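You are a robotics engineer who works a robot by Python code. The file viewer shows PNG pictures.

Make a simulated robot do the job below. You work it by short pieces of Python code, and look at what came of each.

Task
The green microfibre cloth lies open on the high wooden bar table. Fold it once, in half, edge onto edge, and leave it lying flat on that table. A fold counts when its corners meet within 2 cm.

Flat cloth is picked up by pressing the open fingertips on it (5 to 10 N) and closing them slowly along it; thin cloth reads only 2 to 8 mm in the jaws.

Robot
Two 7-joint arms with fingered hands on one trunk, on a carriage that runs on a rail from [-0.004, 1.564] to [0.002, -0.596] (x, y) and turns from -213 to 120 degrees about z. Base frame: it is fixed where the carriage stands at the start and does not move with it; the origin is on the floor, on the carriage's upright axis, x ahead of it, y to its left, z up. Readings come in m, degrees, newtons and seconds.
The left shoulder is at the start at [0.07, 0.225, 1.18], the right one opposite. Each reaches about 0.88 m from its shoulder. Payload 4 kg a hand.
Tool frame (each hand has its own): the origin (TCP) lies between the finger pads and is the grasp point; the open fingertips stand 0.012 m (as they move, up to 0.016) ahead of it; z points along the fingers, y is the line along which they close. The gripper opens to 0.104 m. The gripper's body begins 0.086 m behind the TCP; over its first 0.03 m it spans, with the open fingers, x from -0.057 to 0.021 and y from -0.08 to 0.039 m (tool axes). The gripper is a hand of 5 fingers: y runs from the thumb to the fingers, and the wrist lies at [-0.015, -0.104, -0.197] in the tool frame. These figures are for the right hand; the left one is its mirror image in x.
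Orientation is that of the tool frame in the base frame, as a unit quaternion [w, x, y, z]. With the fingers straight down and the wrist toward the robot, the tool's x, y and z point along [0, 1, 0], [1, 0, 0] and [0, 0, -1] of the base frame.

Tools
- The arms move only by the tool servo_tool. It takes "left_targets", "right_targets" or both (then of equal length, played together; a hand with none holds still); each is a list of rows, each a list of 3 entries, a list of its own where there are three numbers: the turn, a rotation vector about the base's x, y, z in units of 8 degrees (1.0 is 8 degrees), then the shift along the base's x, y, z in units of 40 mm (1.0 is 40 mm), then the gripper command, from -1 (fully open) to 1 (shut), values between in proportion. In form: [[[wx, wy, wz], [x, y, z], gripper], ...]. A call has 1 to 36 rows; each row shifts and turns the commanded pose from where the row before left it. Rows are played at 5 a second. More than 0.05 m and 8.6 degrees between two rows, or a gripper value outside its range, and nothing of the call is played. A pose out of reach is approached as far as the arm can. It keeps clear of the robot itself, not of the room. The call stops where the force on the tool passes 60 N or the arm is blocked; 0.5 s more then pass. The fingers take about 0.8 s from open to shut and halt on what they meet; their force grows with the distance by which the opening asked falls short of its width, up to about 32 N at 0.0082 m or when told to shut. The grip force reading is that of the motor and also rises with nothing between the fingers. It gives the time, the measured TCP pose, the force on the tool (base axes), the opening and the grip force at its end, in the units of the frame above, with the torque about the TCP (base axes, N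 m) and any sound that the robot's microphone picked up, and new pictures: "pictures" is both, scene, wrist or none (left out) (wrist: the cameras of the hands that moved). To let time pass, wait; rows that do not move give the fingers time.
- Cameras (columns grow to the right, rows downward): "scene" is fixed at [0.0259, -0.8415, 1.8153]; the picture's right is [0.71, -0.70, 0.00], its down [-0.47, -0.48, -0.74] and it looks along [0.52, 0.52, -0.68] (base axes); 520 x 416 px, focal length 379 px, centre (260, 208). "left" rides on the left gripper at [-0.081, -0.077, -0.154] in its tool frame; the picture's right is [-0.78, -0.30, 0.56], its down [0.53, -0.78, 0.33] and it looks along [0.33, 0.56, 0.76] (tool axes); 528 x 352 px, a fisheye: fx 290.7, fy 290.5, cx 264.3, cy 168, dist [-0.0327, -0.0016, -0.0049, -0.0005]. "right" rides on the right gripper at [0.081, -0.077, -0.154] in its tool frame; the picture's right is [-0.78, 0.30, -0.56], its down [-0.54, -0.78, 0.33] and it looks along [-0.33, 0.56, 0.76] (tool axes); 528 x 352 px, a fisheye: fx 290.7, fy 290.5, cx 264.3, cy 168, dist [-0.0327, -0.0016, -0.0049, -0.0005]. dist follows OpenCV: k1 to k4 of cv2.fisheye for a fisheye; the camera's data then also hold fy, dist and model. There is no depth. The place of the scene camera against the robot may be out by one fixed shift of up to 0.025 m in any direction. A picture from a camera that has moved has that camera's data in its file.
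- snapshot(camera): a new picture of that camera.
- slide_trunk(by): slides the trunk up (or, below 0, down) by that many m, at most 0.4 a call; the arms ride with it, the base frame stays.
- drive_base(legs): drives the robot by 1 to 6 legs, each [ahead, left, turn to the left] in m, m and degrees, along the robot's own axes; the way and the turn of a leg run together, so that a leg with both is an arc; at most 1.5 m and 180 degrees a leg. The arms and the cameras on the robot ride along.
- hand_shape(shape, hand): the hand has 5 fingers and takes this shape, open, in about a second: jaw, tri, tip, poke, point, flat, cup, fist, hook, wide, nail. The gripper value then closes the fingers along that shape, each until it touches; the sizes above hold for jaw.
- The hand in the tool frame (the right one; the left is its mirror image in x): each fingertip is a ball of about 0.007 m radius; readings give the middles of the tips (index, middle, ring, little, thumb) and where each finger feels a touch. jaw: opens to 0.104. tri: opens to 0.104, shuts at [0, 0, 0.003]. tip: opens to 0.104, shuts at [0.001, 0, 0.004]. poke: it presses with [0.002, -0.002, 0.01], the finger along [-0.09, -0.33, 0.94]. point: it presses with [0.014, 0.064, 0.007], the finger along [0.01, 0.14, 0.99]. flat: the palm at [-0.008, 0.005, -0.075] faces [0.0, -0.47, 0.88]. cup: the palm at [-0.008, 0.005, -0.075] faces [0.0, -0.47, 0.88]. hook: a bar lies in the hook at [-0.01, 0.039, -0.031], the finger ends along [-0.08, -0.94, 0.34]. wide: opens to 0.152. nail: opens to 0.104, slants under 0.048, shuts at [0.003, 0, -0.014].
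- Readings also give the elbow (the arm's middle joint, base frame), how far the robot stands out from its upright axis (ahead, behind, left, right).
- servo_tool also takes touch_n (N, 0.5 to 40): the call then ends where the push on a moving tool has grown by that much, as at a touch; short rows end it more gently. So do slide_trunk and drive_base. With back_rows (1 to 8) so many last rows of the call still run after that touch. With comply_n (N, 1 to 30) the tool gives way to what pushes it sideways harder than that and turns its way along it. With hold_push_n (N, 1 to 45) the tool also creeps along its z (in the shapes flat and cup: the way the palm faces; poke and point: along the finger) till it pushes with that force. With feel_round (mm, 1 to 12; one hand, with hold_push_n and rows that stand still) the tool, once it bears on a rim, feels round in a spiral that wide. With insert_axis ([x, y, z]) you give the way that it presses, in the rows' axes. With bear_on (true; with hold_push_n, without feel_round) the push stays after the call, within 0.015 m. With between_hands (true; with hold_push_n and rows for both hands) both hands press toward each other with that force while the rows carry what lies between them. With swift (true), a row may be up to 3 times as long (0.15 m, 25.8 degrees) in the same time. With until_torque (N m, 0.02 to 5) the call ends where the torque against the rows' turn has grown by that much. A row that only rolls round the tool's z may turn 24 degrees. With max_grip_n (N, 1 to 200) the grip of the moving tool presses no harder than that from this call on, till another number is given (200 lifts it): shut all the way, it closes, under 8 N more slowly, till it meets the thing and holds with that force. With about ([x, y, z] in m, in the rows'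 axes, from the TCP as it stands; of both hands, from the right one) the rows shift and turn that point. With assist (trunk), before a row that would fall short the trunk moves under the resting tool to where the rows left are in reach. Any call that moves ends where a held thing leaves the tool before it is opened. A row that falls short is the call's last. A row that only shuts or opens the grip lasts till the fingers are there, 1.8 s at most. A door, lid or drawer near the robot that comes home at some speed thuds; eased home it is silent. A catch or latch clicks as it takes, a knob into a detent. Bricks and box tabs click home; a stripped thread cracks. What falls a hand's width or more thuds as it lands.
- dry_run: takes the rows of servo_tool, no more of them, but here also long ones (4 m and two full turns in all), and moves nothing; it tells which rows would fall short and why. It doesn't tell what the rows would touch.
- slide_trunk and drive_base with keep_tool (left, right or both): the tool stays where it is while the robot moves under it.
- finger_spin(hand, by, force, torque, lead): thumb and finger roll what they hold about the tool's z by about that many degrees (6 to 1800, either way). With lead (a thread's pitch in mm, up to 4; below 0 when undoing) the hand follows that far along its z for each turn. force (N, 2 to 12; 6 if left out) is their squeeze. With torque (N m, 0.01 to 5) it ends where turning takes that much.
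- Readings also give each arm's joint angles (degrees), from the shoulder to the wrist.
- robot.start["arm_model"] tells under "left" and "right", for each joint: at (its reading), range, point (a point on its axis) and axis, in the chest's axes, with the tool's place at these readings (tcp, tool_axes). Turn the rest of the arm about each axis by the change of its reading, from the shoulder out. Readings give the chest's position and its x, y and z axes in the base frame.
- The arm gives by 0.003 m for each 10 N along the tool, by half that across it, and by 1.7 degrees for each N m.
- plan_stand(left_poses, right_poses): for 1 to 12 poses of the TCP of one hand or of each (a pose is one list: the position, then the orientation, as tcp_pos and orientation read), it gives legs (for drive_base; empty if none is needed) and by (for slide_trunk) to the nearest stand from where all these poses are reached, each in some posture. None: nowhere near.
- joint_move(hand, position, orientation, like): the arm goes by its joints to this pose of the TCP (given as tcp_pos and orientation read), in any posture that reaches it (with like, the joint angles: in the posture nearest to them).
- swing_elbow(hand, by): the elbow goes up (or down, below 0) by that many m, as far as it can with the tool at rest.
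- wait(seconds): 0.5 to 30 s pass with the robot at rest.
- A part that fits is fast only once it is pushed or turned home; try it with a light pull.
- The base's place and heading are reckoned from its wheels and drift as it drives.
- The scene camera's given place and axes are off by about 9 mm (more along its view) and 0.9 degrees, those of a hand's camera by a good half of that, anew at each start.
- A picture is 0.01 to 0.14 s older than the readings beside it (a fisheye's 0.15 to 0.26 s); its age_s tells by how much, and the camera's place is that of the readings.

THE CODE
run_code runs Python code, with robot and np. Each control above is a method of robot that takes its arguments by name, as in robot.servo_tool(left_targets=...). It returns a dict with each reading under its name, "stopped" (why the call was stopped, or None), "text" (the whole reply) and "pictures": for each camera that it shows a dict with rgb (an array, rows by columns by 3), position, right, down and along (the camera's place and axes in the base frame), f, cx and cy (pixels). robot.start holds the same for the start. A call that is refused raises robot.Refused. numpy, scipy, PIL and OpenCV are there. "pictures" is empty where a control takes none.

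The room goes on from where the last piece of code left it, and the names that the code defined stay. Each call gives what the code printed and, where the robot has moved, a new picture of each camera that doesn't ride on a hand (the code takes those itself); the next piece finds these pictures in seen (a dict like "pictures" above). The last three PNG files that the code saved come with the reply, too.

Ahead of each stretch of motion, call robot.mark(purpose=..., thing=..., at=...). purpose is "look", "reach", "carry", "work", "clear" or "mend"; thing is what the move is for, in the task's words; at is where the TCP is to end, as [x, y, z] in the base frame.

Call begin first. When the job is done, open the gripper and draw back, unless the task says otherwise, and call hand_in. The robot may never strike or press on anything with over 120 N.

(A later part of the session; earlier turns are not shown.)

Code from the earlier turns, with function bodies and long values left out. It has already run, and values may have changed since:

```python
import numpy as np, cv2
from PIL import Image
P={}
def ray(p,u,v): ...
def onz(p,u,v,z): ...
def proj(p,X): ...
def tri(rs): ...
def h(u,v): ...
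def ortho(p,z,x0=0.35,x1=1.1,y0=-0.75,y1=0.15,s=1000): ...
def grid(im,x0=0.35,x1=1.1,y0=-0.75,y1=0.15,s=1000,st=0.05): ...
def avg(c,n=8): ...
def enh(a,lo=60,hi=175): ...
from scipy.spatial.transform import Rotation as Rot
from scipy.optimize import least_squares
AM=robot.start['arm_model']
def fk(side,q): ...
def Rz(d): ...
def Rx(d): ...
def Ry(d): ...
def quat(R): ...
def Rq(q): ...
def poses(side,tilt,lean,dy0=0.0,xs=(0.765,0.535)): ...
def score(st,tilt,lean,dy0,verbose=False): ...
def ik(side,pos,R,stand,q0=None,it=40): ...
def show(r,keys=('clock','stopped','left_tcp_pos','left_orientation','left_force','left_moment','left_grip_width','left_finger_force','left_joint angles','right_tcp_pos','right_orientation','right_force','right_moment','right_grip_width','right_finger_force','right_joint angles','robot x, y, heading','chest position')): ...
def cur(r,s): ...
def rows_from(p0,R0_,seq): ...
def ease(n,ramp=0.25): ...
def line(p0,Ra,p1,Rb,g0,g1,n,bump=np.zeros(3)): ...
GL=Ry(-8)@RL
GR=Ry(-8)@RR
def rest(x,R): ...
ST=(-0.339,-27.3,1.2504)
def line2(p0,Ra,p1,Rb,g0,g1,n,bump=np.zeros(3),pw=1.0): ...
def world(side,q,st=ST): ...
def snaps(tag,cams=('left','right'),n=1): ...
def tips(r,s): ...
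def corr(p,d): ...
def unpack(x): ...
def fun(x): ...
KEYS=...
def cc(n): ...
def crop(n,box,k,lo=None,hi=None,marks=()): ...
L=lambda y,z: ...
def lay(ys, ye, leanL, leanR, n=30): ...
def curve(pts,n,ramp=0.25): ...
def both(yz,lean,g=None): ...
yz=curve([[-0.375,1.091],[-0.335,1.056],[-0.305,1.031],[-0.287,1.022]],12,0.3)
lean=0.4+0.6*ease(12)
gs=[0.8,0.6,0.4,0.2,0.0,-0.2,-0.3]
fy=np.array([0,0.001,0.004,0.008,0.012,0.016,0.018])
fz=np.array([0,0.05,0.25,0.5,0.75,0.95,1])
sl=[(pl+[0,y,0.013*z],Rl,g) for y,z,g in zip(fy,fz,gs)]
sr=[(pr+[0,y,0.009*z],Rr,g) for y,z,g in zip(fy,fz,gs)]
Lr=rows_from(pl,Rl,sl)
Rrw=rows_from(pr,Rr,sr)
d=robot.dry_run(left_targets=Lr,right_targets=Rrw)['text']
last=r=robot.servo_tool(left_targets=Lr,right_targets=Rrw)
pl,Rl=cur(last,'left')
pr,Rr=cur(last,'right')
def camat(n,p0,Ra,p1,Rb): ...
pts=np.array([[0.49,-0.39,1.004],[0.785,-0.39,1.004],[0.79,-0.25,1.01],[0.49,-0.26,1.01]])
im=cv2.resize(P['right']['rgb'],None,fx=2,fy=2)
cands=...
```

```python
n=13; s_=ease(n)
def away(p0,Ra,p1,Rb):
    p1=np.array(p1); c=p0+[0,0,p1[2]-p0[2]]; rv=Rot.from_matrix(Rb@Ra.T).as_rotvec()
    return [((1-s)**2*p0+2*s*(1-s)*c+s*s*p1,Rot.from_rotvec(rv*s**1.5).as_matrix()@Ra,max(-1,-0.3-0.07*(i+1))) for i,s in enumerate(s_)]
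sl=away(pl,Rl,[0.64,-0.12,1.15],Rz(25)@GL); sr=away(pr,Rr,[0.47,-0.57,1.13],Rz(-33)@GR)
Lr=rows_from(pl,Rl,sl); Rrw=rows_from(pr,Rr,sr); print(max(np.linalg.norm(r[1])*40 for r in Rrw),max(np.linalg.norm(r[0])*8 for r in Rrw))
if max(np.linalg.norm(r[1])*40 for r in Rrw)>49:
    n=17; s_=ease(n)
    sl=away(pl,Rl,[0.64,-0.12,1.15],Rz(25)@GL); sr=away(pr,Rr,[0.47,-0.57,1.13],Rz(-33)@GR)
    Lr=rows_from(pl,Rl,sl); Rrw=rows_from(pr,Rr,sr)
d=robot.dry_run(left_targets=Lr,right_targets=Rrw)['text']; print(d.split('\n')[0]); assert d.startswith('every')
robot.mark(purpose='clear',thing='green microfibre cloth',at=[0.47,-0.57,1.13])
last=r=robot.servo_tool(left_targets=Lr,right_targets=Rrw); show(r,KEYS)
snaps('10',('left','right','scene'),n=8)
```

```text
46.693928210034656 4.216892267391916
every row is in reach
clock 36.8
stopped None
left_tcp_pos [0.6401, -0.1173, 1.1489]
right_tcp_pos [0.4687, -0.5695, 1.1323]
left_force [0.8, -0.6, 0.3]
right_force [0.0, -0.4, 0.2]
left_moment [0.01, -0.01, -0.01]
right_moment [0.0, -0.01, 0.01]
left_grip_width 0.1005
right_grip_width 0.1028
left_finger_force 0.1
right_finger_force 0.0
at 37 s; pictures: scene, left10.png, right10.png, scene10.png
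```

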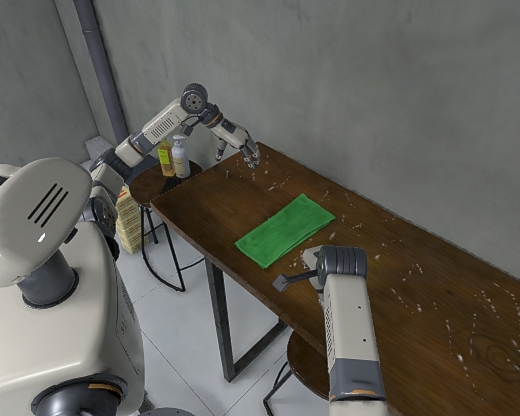

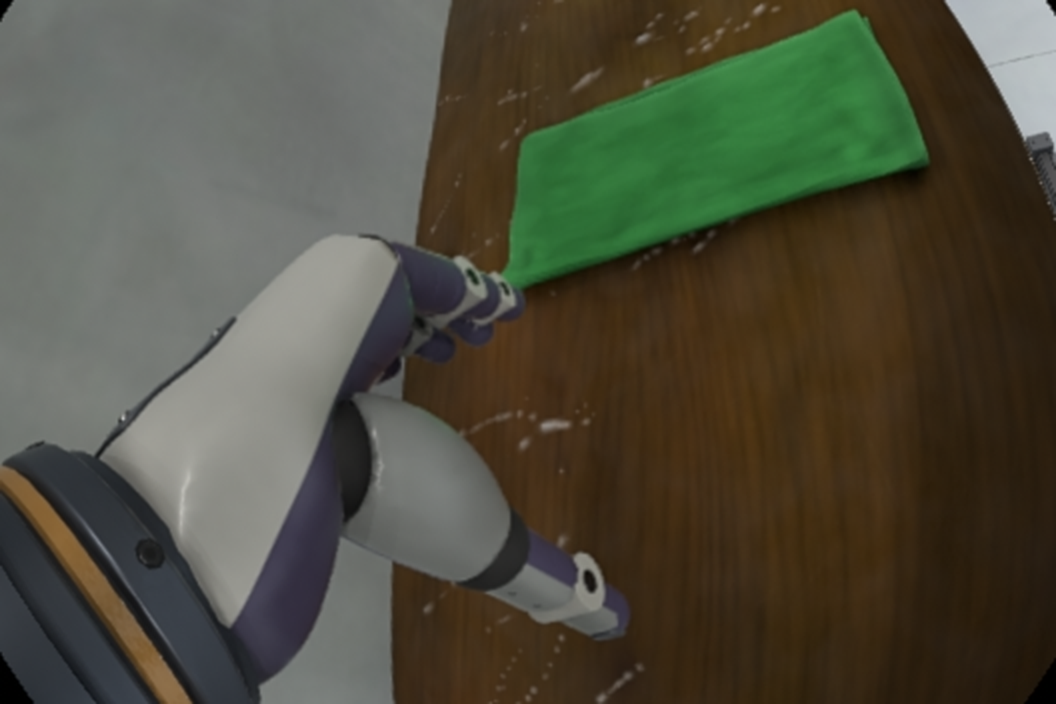

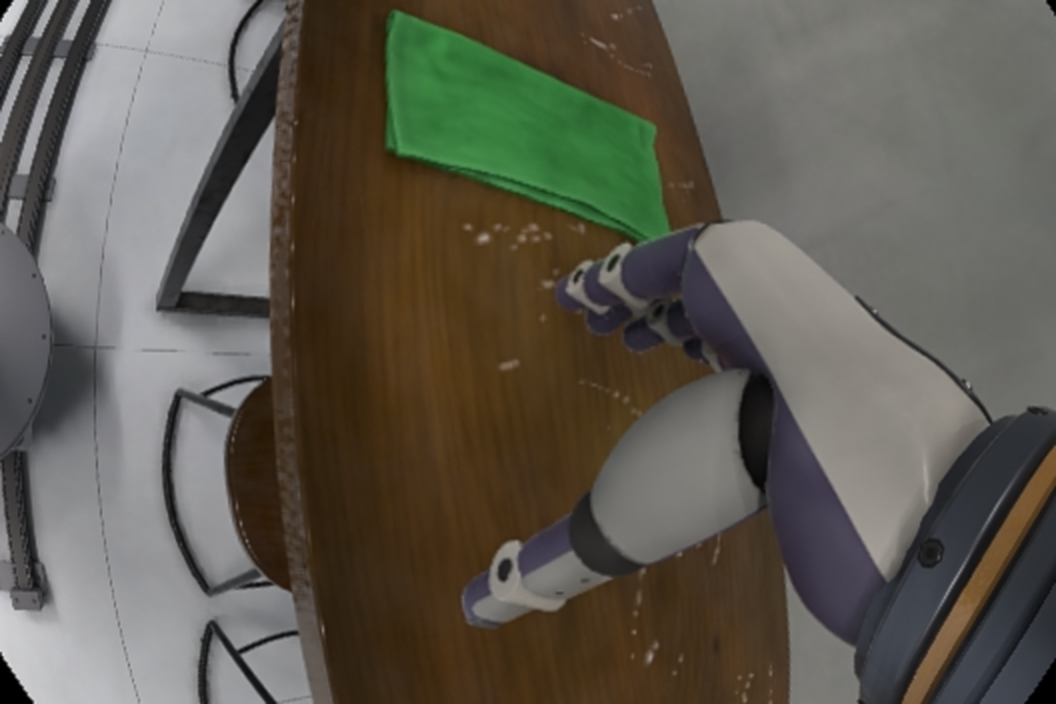

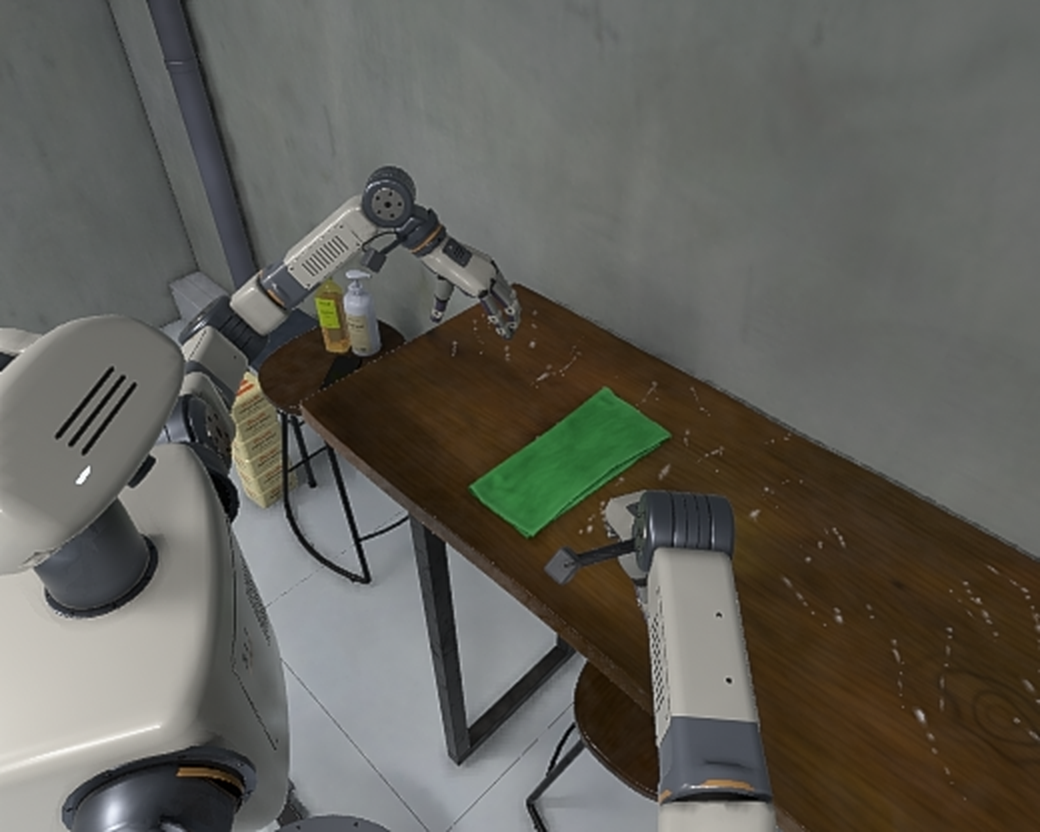

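```python
snaps('10',('scene',),n=16)
Image.fromarray(crop('scene10',(228,185,345,275),10)).save('a.png')
Image.fromarray(crop('right10',(180,0,345,130),7)).save('b.png')
B2=dict(x0=0.45,x1=0.84,y0=-0.44,y1=-0.21,s=2000)
Image.fromarray(np.hstack([grid(ortho(cc(c),1.005,**B2),**B2) for c in('scene10','left10','right10')])).save('c.png')
print('near top',tri([ray(cc('right10'),*h(397,154)),ray(cc('left10'),*h(856,10))]))
print('near bottom',tri([ray(cc('right10'),*h(386,150)),ray(cc('left10'),*h(868,17))]))
print('far top',tri([ray(cc('scene10'),*h(670,434)),ray(cc('left10'),*h(522,138))]))
print('fold near',tri([ray(cc('right10'),*h(394,11)),ray(cc('left10'),*h(929,160))]))
print('fold far',tri([ray(cc('right10'),*h(656,126)),ray(cc('left9'),*h(520,500))]))
```

```text
near top (array([ 0.4936, -0.389 ,  1.0074]), [np.float64(0.00039161685558492687), np.float64(0.00039161685558491966)])
near bottom (array([ 0.4881, -0.3843,  1.0025]), [np.float64(0.0009137943003704056), np.float64(0.000913794300370388)])
far top (array([ 0.784 , -0.401 ,  1.0116]), [np.float64(3.432795914442249e-05), np.float64(3.432795914459647e-05)])
fold near (array([ 0.4907, -0.2615,  1.0095]), [np.float64(0.0011567144954892719), np.float64(0.0011567144954892639)])
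fold far (array([ 0.7921, -0.2675,  1.0178]), [np.float64(0.0006368836338852691), np.float64(0.0006368836338850821)])
at 37 s; pictures: a.png, b.png, c.png
```

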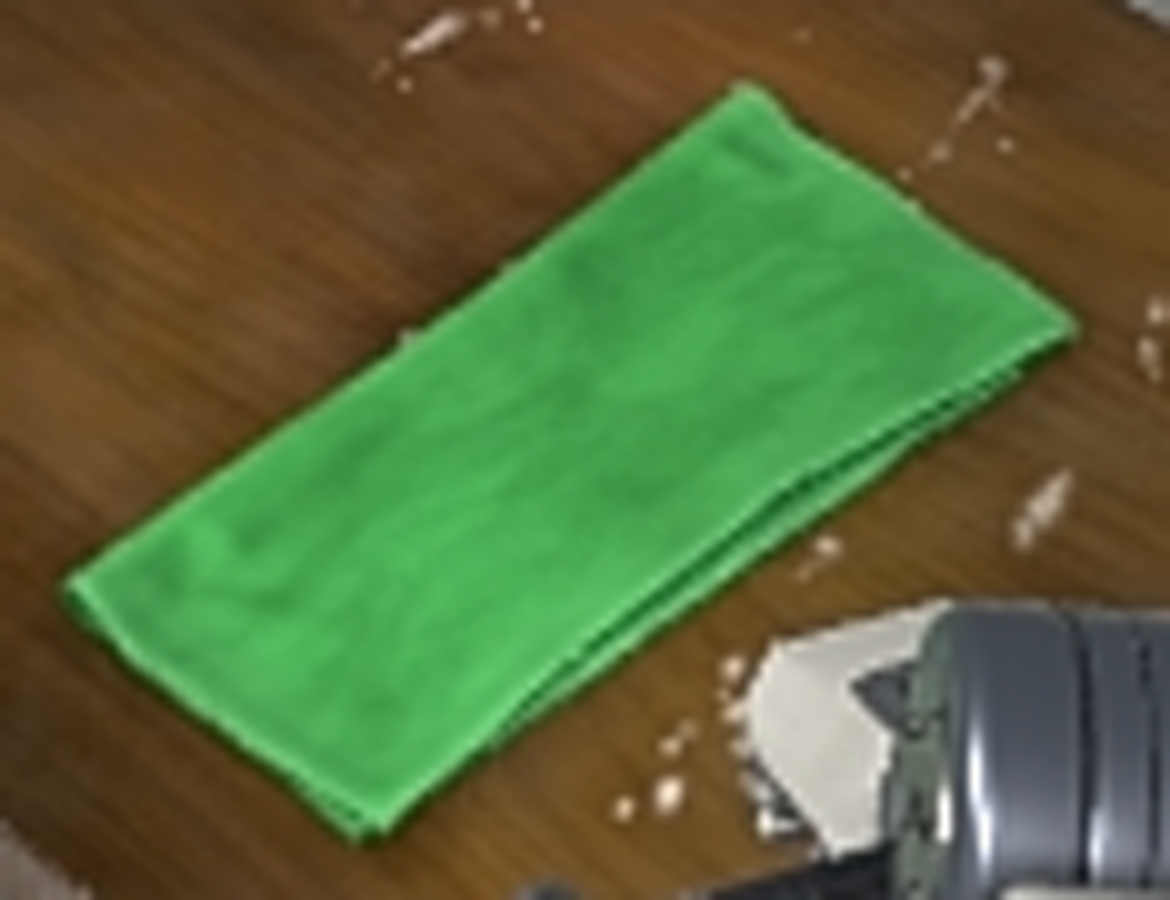

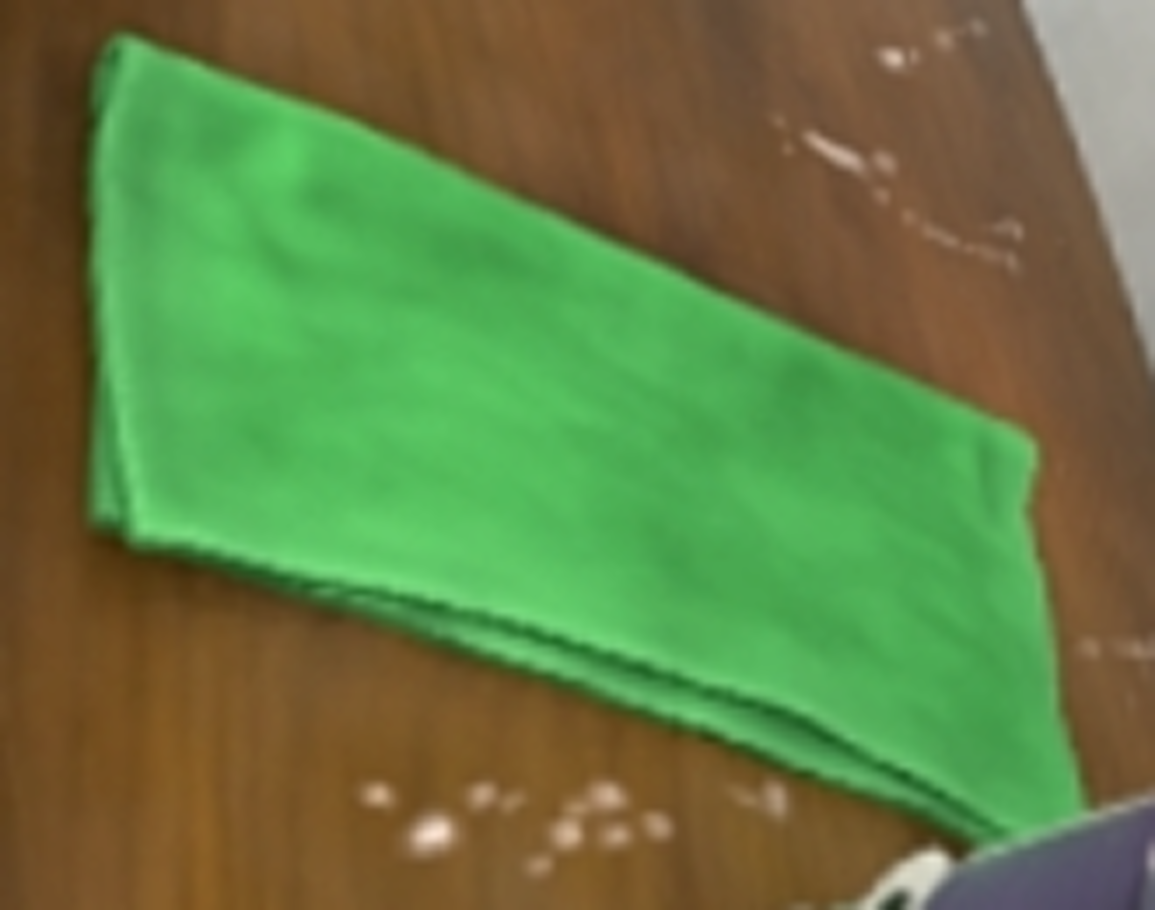

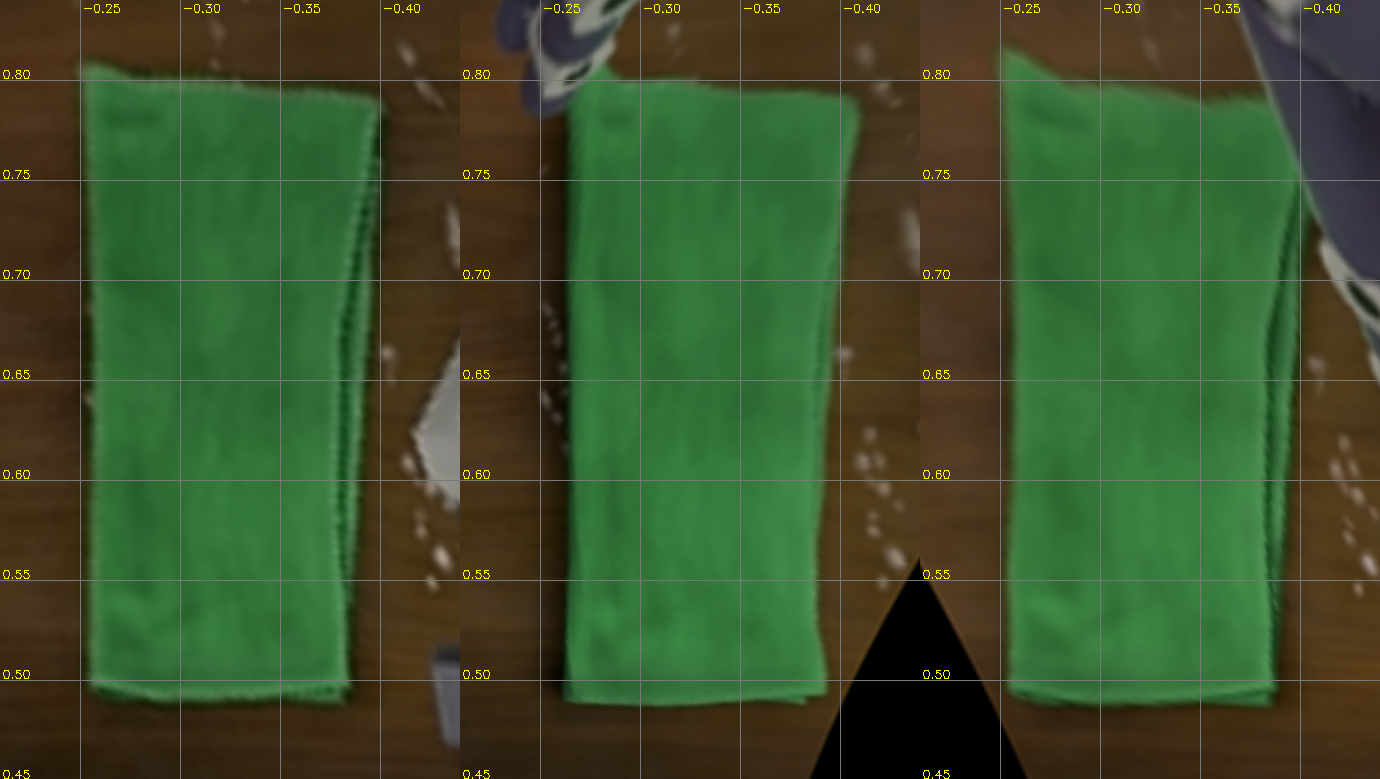

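```python
def gcrop(p,box,k):
    a=p['rgb'][box[1]:box[3],box[0]:box[2]].astype(np.float32)
    im=cv2.resize(a,None,fx=k,fy=k,interpolation=cv2.INTER_LANCZOS4)
    g=np.clip((im[...,1]-im[...,0]+25)/90,0,1)*255
    return np.hstack([(np.clip(im/170,0,1)**0.6*255).astype(np.uint8),np.repeat(g[...,None],3,2).astype(np.uint8)])
S=avg('scene',24)
Image.fromarray(gcrop(S,(308,203,342,240),20)).save('a.png')
Image.fromarray(gcrop(P['right7'],(305,305,360,348),13)).save('b.png')
Image.fromarray(gcrop(P['left9'],(245,110,310,170),11)).save('c.png')
```

```text
at 37 s; pictures: a.png, b.png, c.png
```

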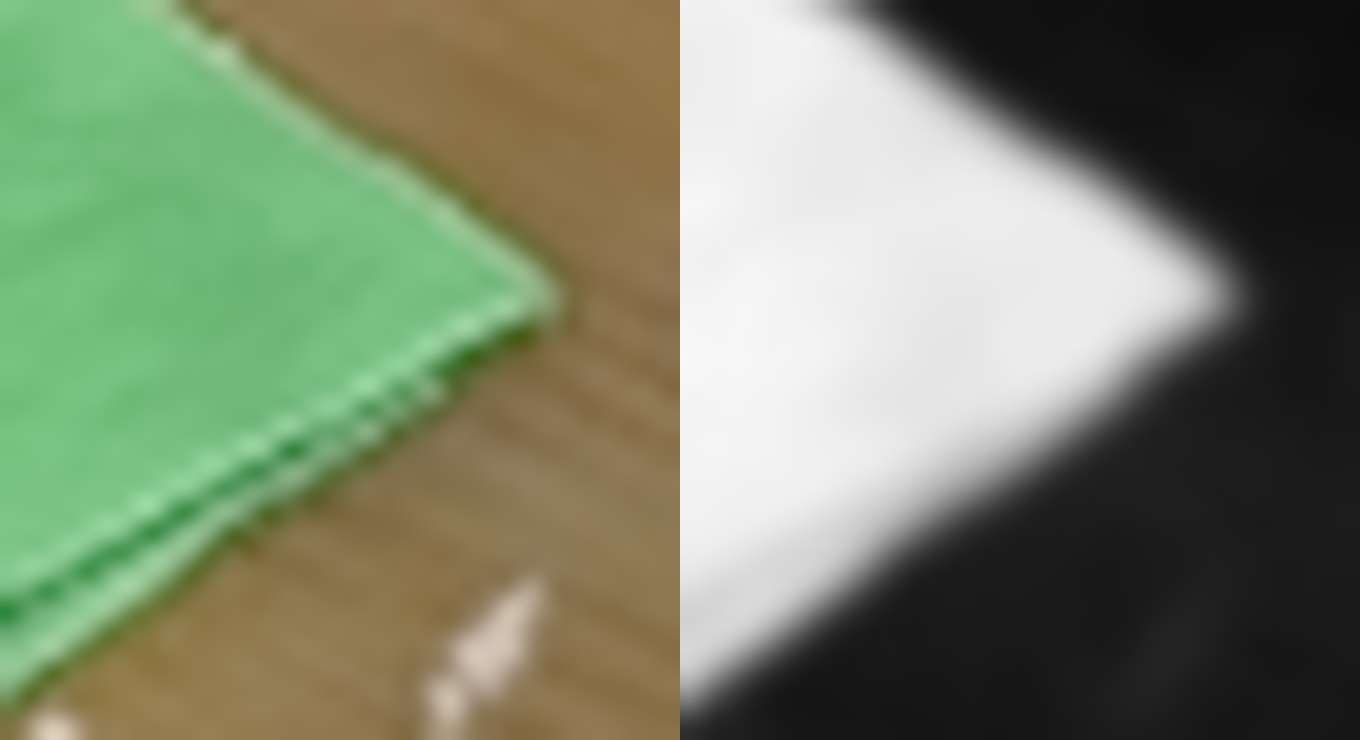

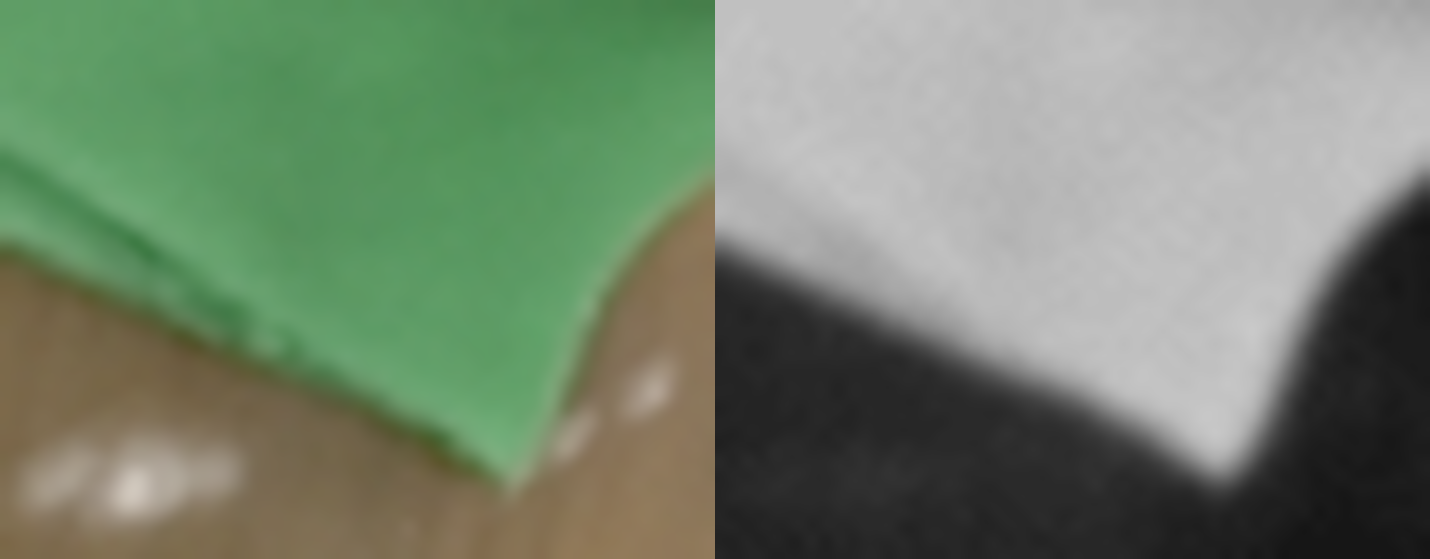

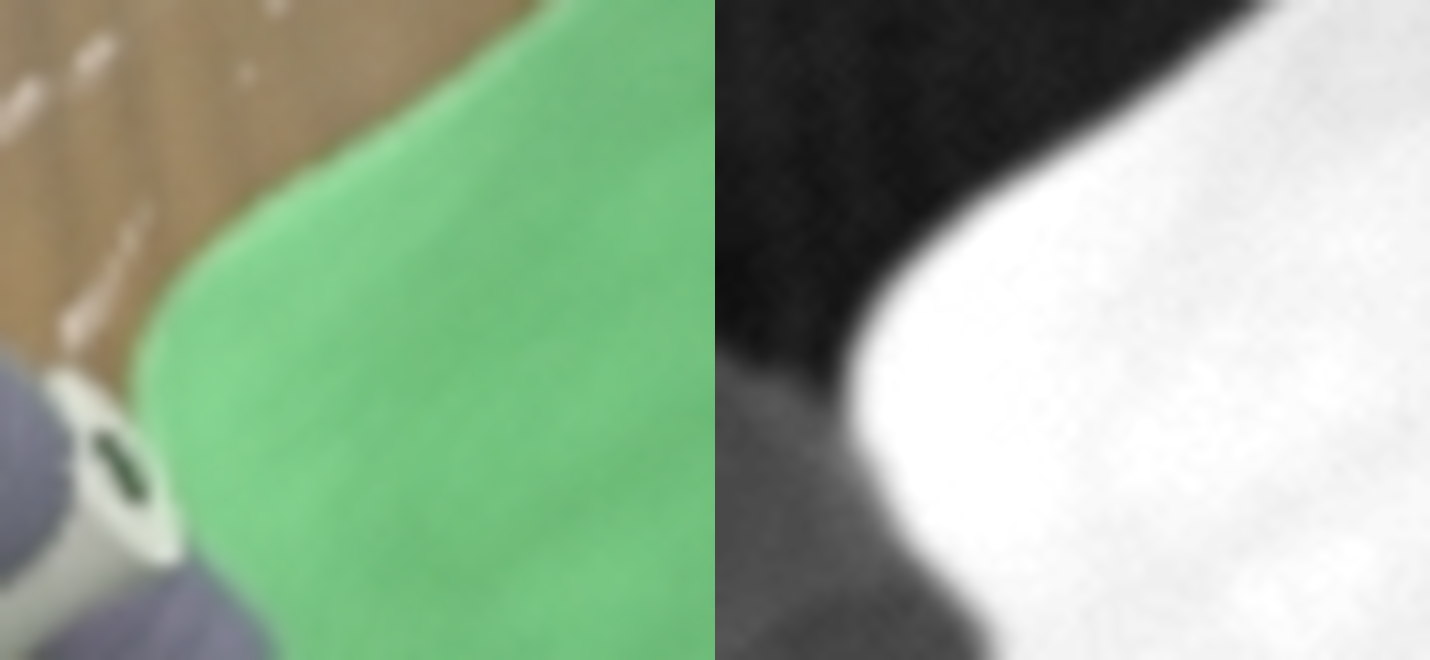

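```python
for u,v,z in [(330,222.2,1.003),(335.3,217.5,1.009)]: print(onz(cc('scene10'),u,v,z))
pl,Rl=cur(last,'left'); pr,Rr=cur(last,'right')
c=cc('right10'); camT=Rr.T@(c['position']-pr); camR=Rr.T@np.stack([c['right'],c['down'],c['along']],1)
tgt=np.array([0.775,-0.40,1.005])
body=np.array([[0.006,0.066,0.01],[-0.045,0.066,-0.01],[0,-0.067,0.01],[0.024,0.074,-0.06],[-0.058,0.074,-0.06],[-0.058,-0.08,-0.1],[0.024,-0.08,-0.1]])
q_now=np.array(last['right_joint angles']); print(q_now)
rg=np.array(AM['right']['range'])
def feats(q):
    t,R,pts=world('right',q); cp=t+R@camT; d=(R@camR).T@(tgt-cp)
    dist=np.linalg.norm(d); th=np.arccos(d[2]/dist); uv=290*th*d[:2]/np.hypot(*d[:2])+[264,168]
    el=np.degrees(np.arcsin((cp[2]-tgt[2])/dist))
    clear=min((t+body@R.T)[:,2].min(),cp[2]-0.03,pts[5][2]-0.065,pts[6][2]-0.05,pts[3][2]-0.06 if pts[3][0]>0.33 else 9)-1.002
    return t,R,cp,dist,uv,el,clear
def cost(q,elw):
    t,R,cp,dist,uv,el,clear=feats(q)
    return np.r_[dist*30,(el-10)*elw,(uv-[215,130])/40,max(0,0.04-clear)*1500,np.maximum(0,rg[:,0]+10-q),np.maximum(0,q-rg[:,1]+10),max(0,40-q[3]),(q-q_now)/45,max(0,cp[1]+0.5)*200]
sols=[]
for elw in(0.1,0.2,0.4):
    s=least_squares(cost,q_now,args=(elw,)); sols.append(s.x); t,R,cp,dist,uv,el,clear=feats(s.x)
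    print(s.x.round(0),'tcp',t,'z',R[:,2],'cam',cp,round(dist,3),uv.round(0),round(el,1),round(clear,3),'turn',np.degrees(Rot.from_matrix(R@Rr.T).magnitude()).round(0))
```

```text
[ 0.7623 -0.4006  1.003 ]
[ 0.7849 -0.4028  1.009 ]
[101.6  31.1 -92.7 100.2 104.1 -54.1 -19.4]
[  86.  -13. -105.   50.   42.    0.  -72.] tcp [ 0.7565 -0.3708  1.1158] z [0.9777 0.1124 0.1772] cam [ 0.6239 -0.5067  1.0719] 0.197 [170.  72.] 19.9 0.04 turn 113.0
[  86.  -13. -104.   50.   45.   -3.  -74.] tcp [ 0.7581 -0.3769  1.1127] z [0.9884 0.0643 0.1376] cam [ 0.6177 -0.5057  1.0719] 0.201 [175.  80.] 19.5 0.04 turn 109.0
[  87.  -13. -102.   47.   65.  -10.  -69.] tcp [ 0.7694 -0.4182  1.1019] z [ 0.9758 -0.1608 -0.1483] cam [ 0.595  -0.4996  1.0718] 0.216 [191. 103.] 18.0 0.04 turn 83.0
at 37 s; pictures: none, as the robot has not moved
```

```python
def cost2(q):
    t,R,cp,dist,uv,el,clear=feats(q)
    return np.r_[dist*22,(el-10)*0.3,(uv-[215,130])/35,max(0,0.042-clear)*1500,np.maximum(0,rg[:,0]+12-q),np.maximum(0,q-rg[:,1]+12),max(0,45-q[3]),(q-q_now)/30,max(0,cp[1]+0.52)*200]
q2=least_squares(cost2,sols[2]).x; t,R,cp,dist,uv,el,clear=feats(q2)
print(q2.round(0),'tcp',t,'z',R[:,2],'cam',cp,round(dist,3),uv.round(0),round(el,1),round(clear,3))
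n=14; seq=line(pr,Rr,t,R,-1,-1,n,np.array([0,0,0.015]))
q=q_now
for p_,R_,g in seq[1::2]:
    q,e,el_=ik('right',p_,R_,ST,q,it=10); print(p_,q.round(0),round(e,1),round(feats(q)[6],3),el_)
Rrw=rows_from(pr,Rr,seq); print(max(np.linalg.norm(r[1])*40 for r in Rrw),max(np.linalg.norm(r[0])*8 for r in Rrw))
print(robot.dry_run(right_targets=Rrw)['text'])
```

```text
[  93.  -10. -111.   53.   69.   -8.  -60.] tcp [ 0.7565 -0.4382  1.0938] z [ 0.9649 -0.165  -0.2042] cam [ 0.5803 -0.5189  1.0739] 0.238 [213. 109.] 16.8 0.042
[ 0.4886 -0.5604  1.1335] [102.  28. -92.  98. 101. -53. -21.] 0.0 0.12 [ 0.162  -0.8372  1.3134]
[ 0.5353 -0.5391  1.1341] [101.  22. -93.  94.  92. -49. -26.] 0.0 0.119 [ 0.1904 -0.813   1.3133]
[ 0.5868 -0.5156  1.131 ] [100.  15. -94.  89.  83. -44. -32.] 0.0 0.113 [ 0.2181 -0.7848  1.3069]
[ 0.6383 -0.4921  1.1241] [ 98.   9. -96.  82.  73. -37. -39.] 0.0 0.102 [ 0.2427 -0.7547  1.2928]
[ 0.6899 -0.4686  1.1134] [ 94.   2. -98.  73.  65. -28. -47.] 0.0 0.087 [ 0.2644 -0.7204  1.2711]
[ 0.7366 -0.4473  1.1003] [  90.   -5. -101.   60.   63.  -18.  -59.] 0.0 0.058 [ 0.2815 -0.6805  1.2488]
[ 0.7565 -0.4382  1.0938] [  89.   -9. -103.   53.   69.  -12.  -69.] 0.0 0.042 [ 0.2881 -0.6583  1.2397]
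29.120643872309195 7.19352355922369
every row is in reach
right fingertips at the last pose, as now bent (base frame): [[0.765, -0.385, 1.067], [0.771, -0.38, 1.082], [0.772, -0.373, 1.098], [0.756, -0.368, 1.117], [0.755, -0.494, 1.113]]
at 37 s; pictures: scene
```

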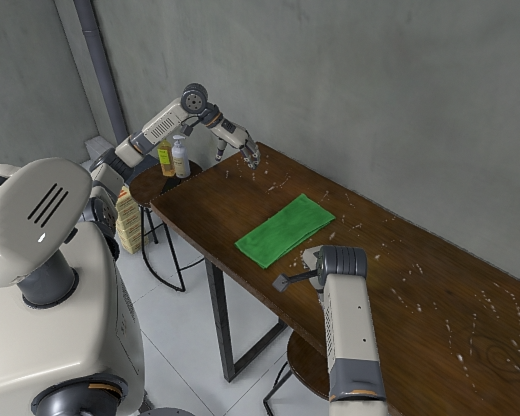

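```python
robot.mark(purpose='look',thing='far corners of the green microfibre cloth',at=[float(a) for a in t])
last=r=robot.servo_tool(right_targets=Rrw); show(r,KEYS)
snaps('11',('right',),n=8)
u,v=proj(cc('right11'),tgt)[0].astype(int); print(u,v)
Image.fromarray(crop('right11',(max(0,u-70),max(0,v-60),u+70,v+50),8)).save('a.png')
```

```text
clock 40.0
stopped None
left_tcp_pos [0.6397, -0.1176, 1.1485]
right_tcp_pos [0.7588, -0.4354, 1.0926]
left_force [-0.6, -0.7, 0.1]
right_force [0.5, 0.2, 0.2]
left_moment [0.0, 0.0, -0.03]
right_moment [-0.01, 0.01, 0.02]
left_grip_width 0.1004
right_grip_width 0.1027
left_finger_force 0.0
right_finger_force 0.0
214 111
at 40 s; pictures: scene, right11.png, a.png
```

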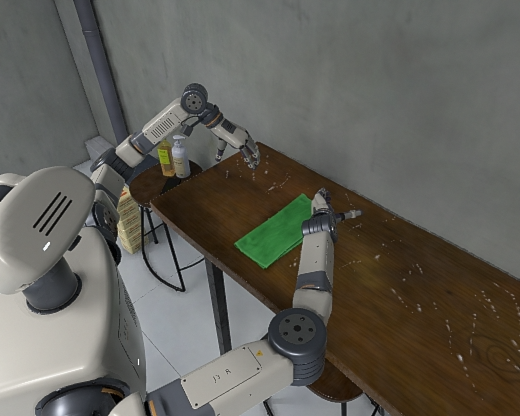

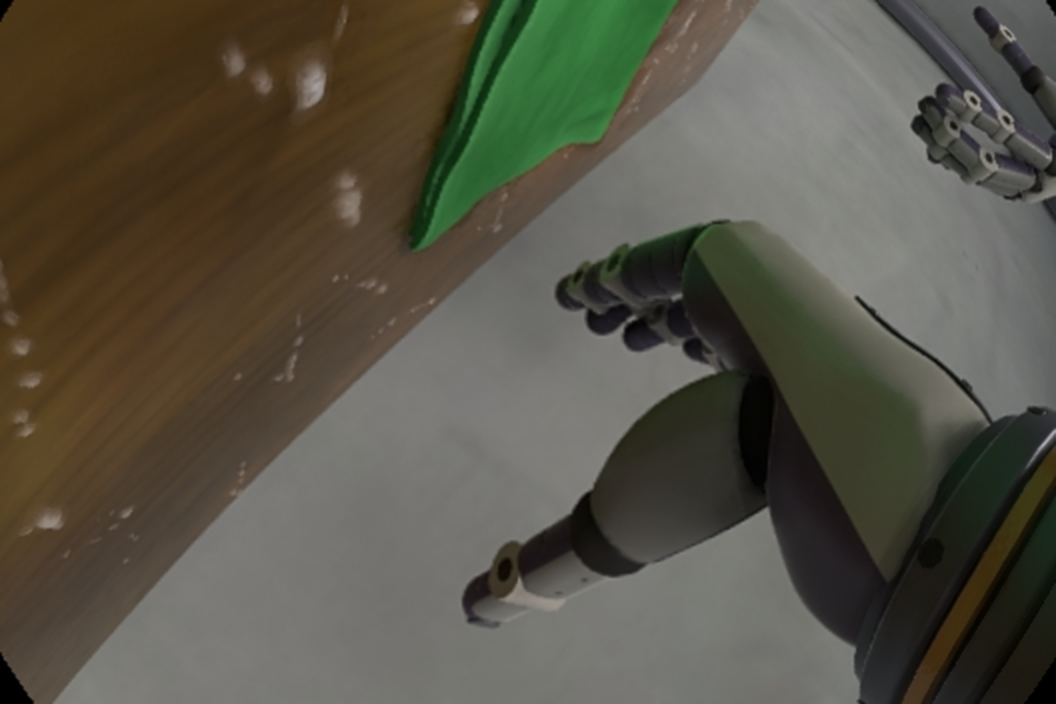

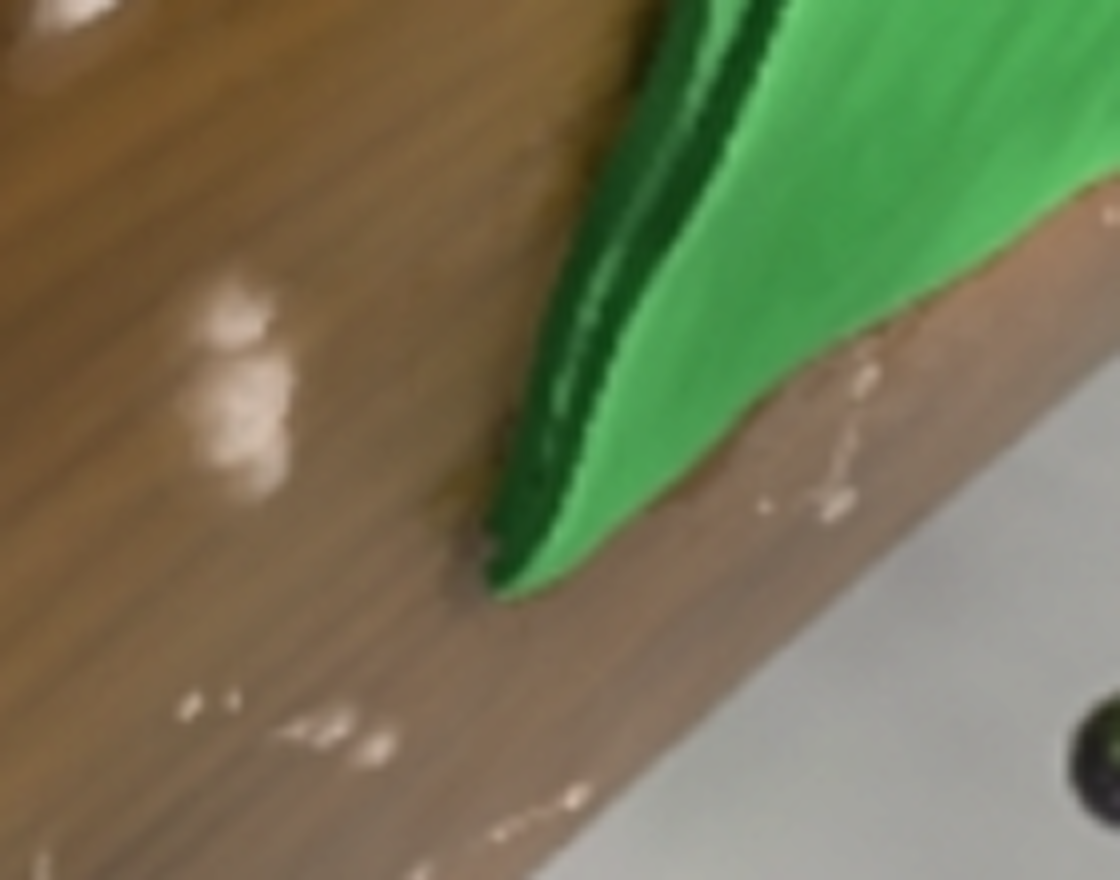

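```python
ub,vb=144+487/8-.5,51+535/8-.5; ut,vt=144+492/8-.5,51+588/8-.5
top,e=tri([ray(cc('right11'),ut,vt),ray(cc('scene10'),335.3,217.7)]); print('top',top,e)
ob,db=ray(cc('right11'),ub,vb)
for z in (top[2]-0.001,top[2]-0.002,top[2]-0.003): 
    X=ob+db*(z-ob[2])/db[2]; print('bottom',X,np.linalg.norm(X-top))
# where the lower edge's line (seen from above) meets that ray
e0=np.array([0.4881,-0.3843]); e1=np.array([0.7623,-0.4006]); k=np.linalg.solve(np.c_[db[:2],-(e1-e0)],e0-ob[:2]); X=ob+db*k[0]; print('bottom on its edge line',X,np.linalg.norm(X-top))
a=P['right11']['rgb'][60:135,190:250].astype(np.float32)
im=cv2.resize(a,None,fx=12,fy=12,interpolation=cv2.INTER_LANCZOS4)
Image.fromarray(np.hstack([(np.clip(im/130,0,1)**0.7*255).astype(np.uint8),np.repeat((np.clip((im[...,1]-im[...,0]+25)/70,0,1)*255)[...,None],3,2).astype(np.uint8)])).save('a.png')
```

```text
top [ 0.7913 -0.4024  1.0025] [np.float64(0.002678568508449827), np.float64(0.0026785685084500803)]
bottom [ 0.7804 -0.4072  1.0015] 0.01197444419310346
bottom [ 0.7832 -0.4056  1.0005] 0.008923498007493357
bottom [ 0.7861 -0.404   0.9995] 0.006249315192485763
bottom on its edge line [ 0.7894 -0.4022  0.9984] 0.004585050938986595
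at 40 s; pictures: a.png
```

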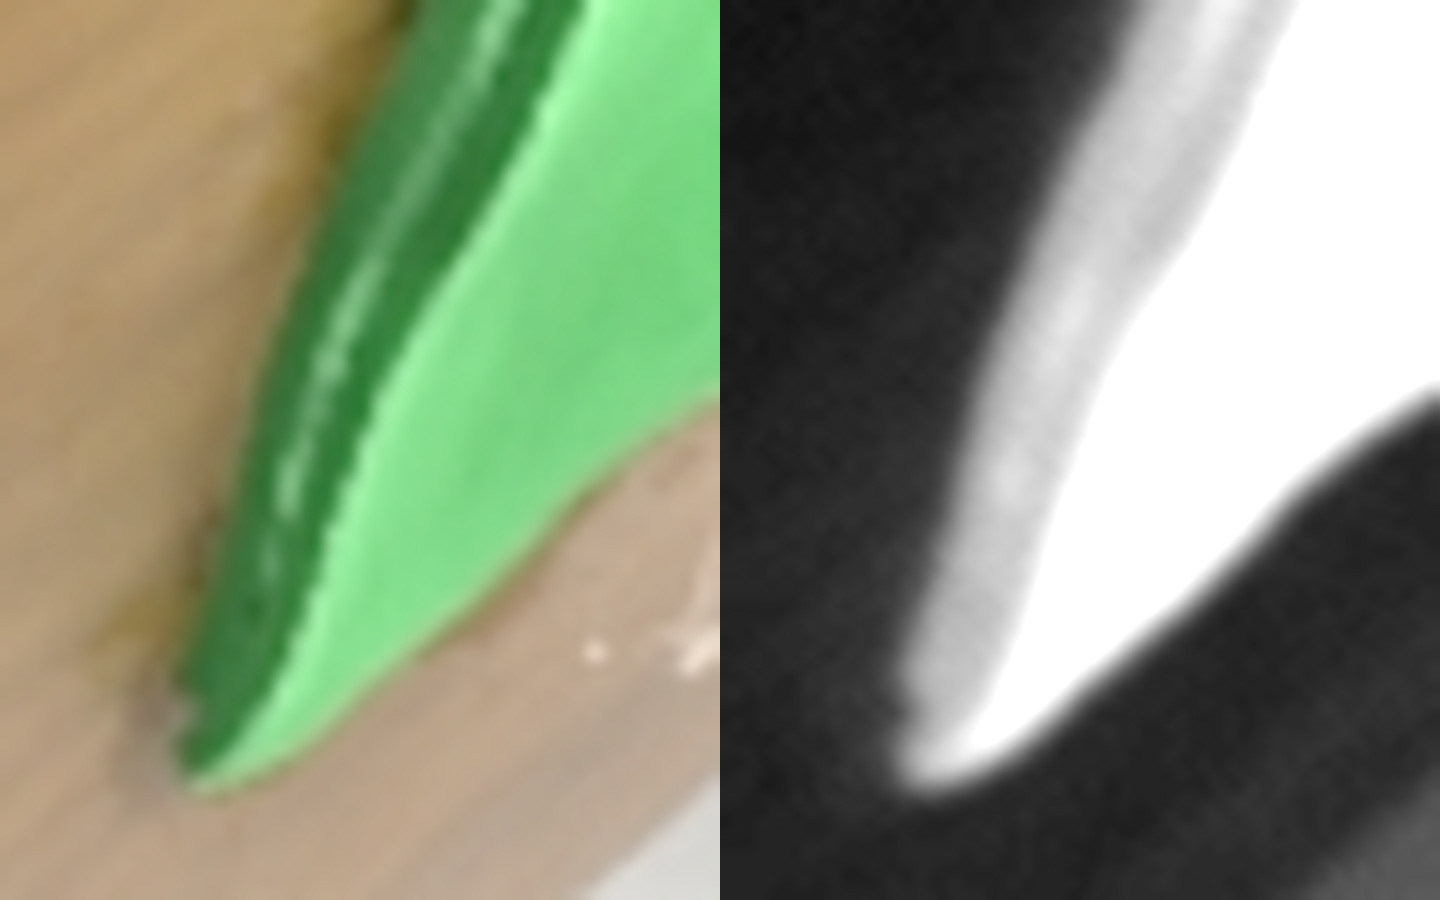

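```python
pr,Rr2=cur(last,'right')
Rb=Rot.from_rotvec(0.45*Rot.from_matrix(Rr@Rr2.T).as_rotvec()).as_matrix()@Rr2
seq=line(pr,Rr2,[0.57,-0.60,1.17],Rb,-1,-1,10,np.array([0,0,0.012])); Rrw=rows_from(pr,Rr2,seq)
d=robot.dry_run(right_targets=Rrw)['text']; print(d.split('\n')[0]); assert d.startswith('every')
robot.mark(purpose='clear',thing='green microfibre cloth',at=[0.57,-0.60,1.17])
last=r=robot.servo_tool(right_targets=Rrw); show(r,KEYS)
snaps('12',('scene','left'),n=3)
```

```text
every row is in reach
clock 42.3
stopped None
left_tcp_pos [0.6397, -0.1177, 1.1487]
right_tcp_pos [0.5699, -0.604, 1.1689]
left_force [-0.7, -0.2, -0.9]
right_force [0.2, -0.1, 0.6]
left_moment [0.01, 0.04, 0.0]
right_moment [-0.01, 0.01, -0.01]
left_grip_width 0.1004
right_grip_width 0.1027
left_finger_force 0.0
right_finger_force 0.1
at 42 s; pictures: scene, scene12.png, left12.png
```

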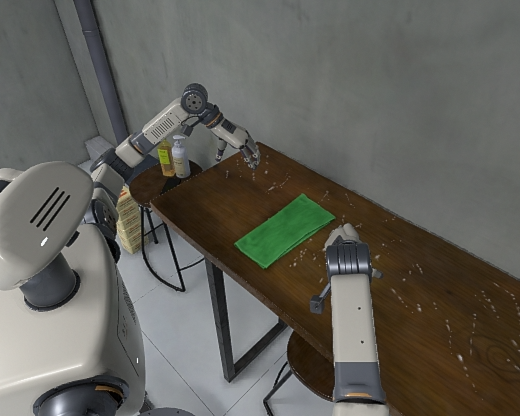

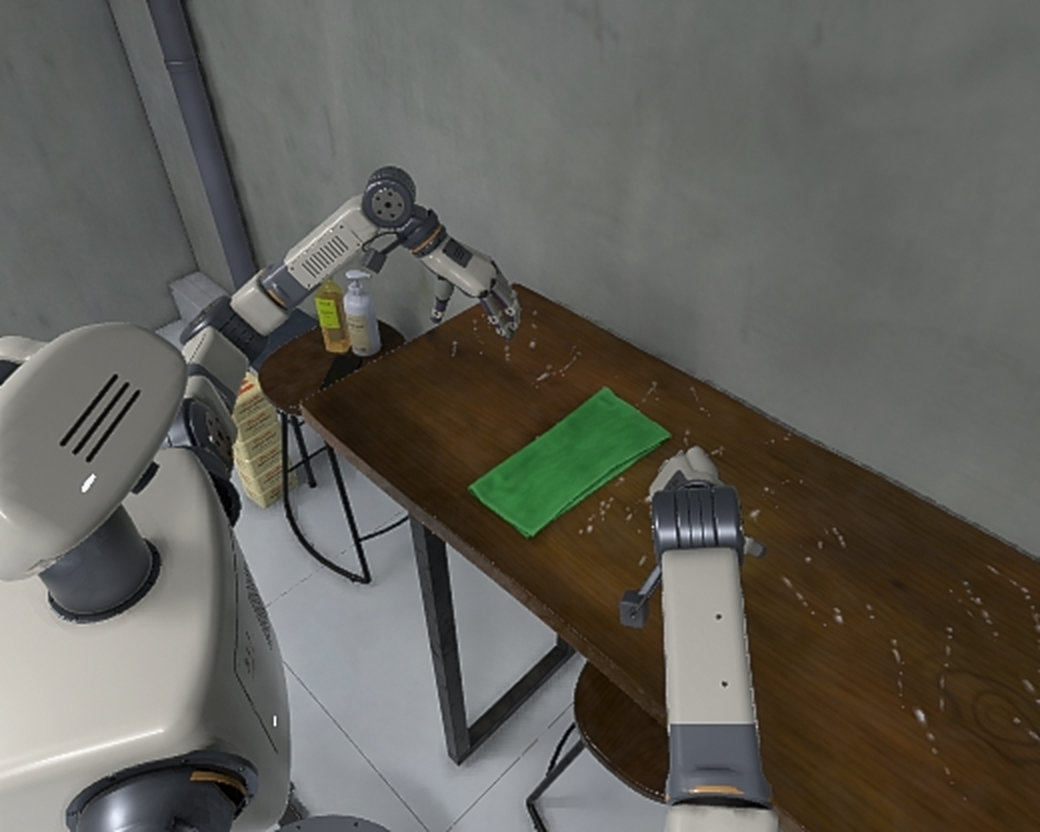

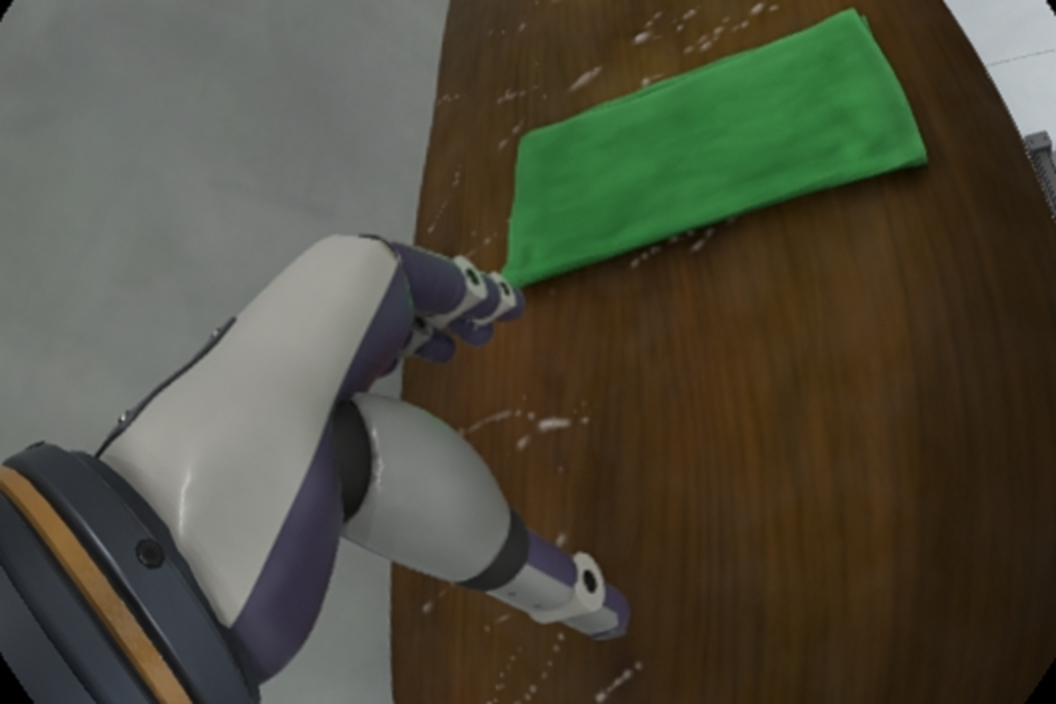

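Request:
hand_in()

```text
Handed in.
```

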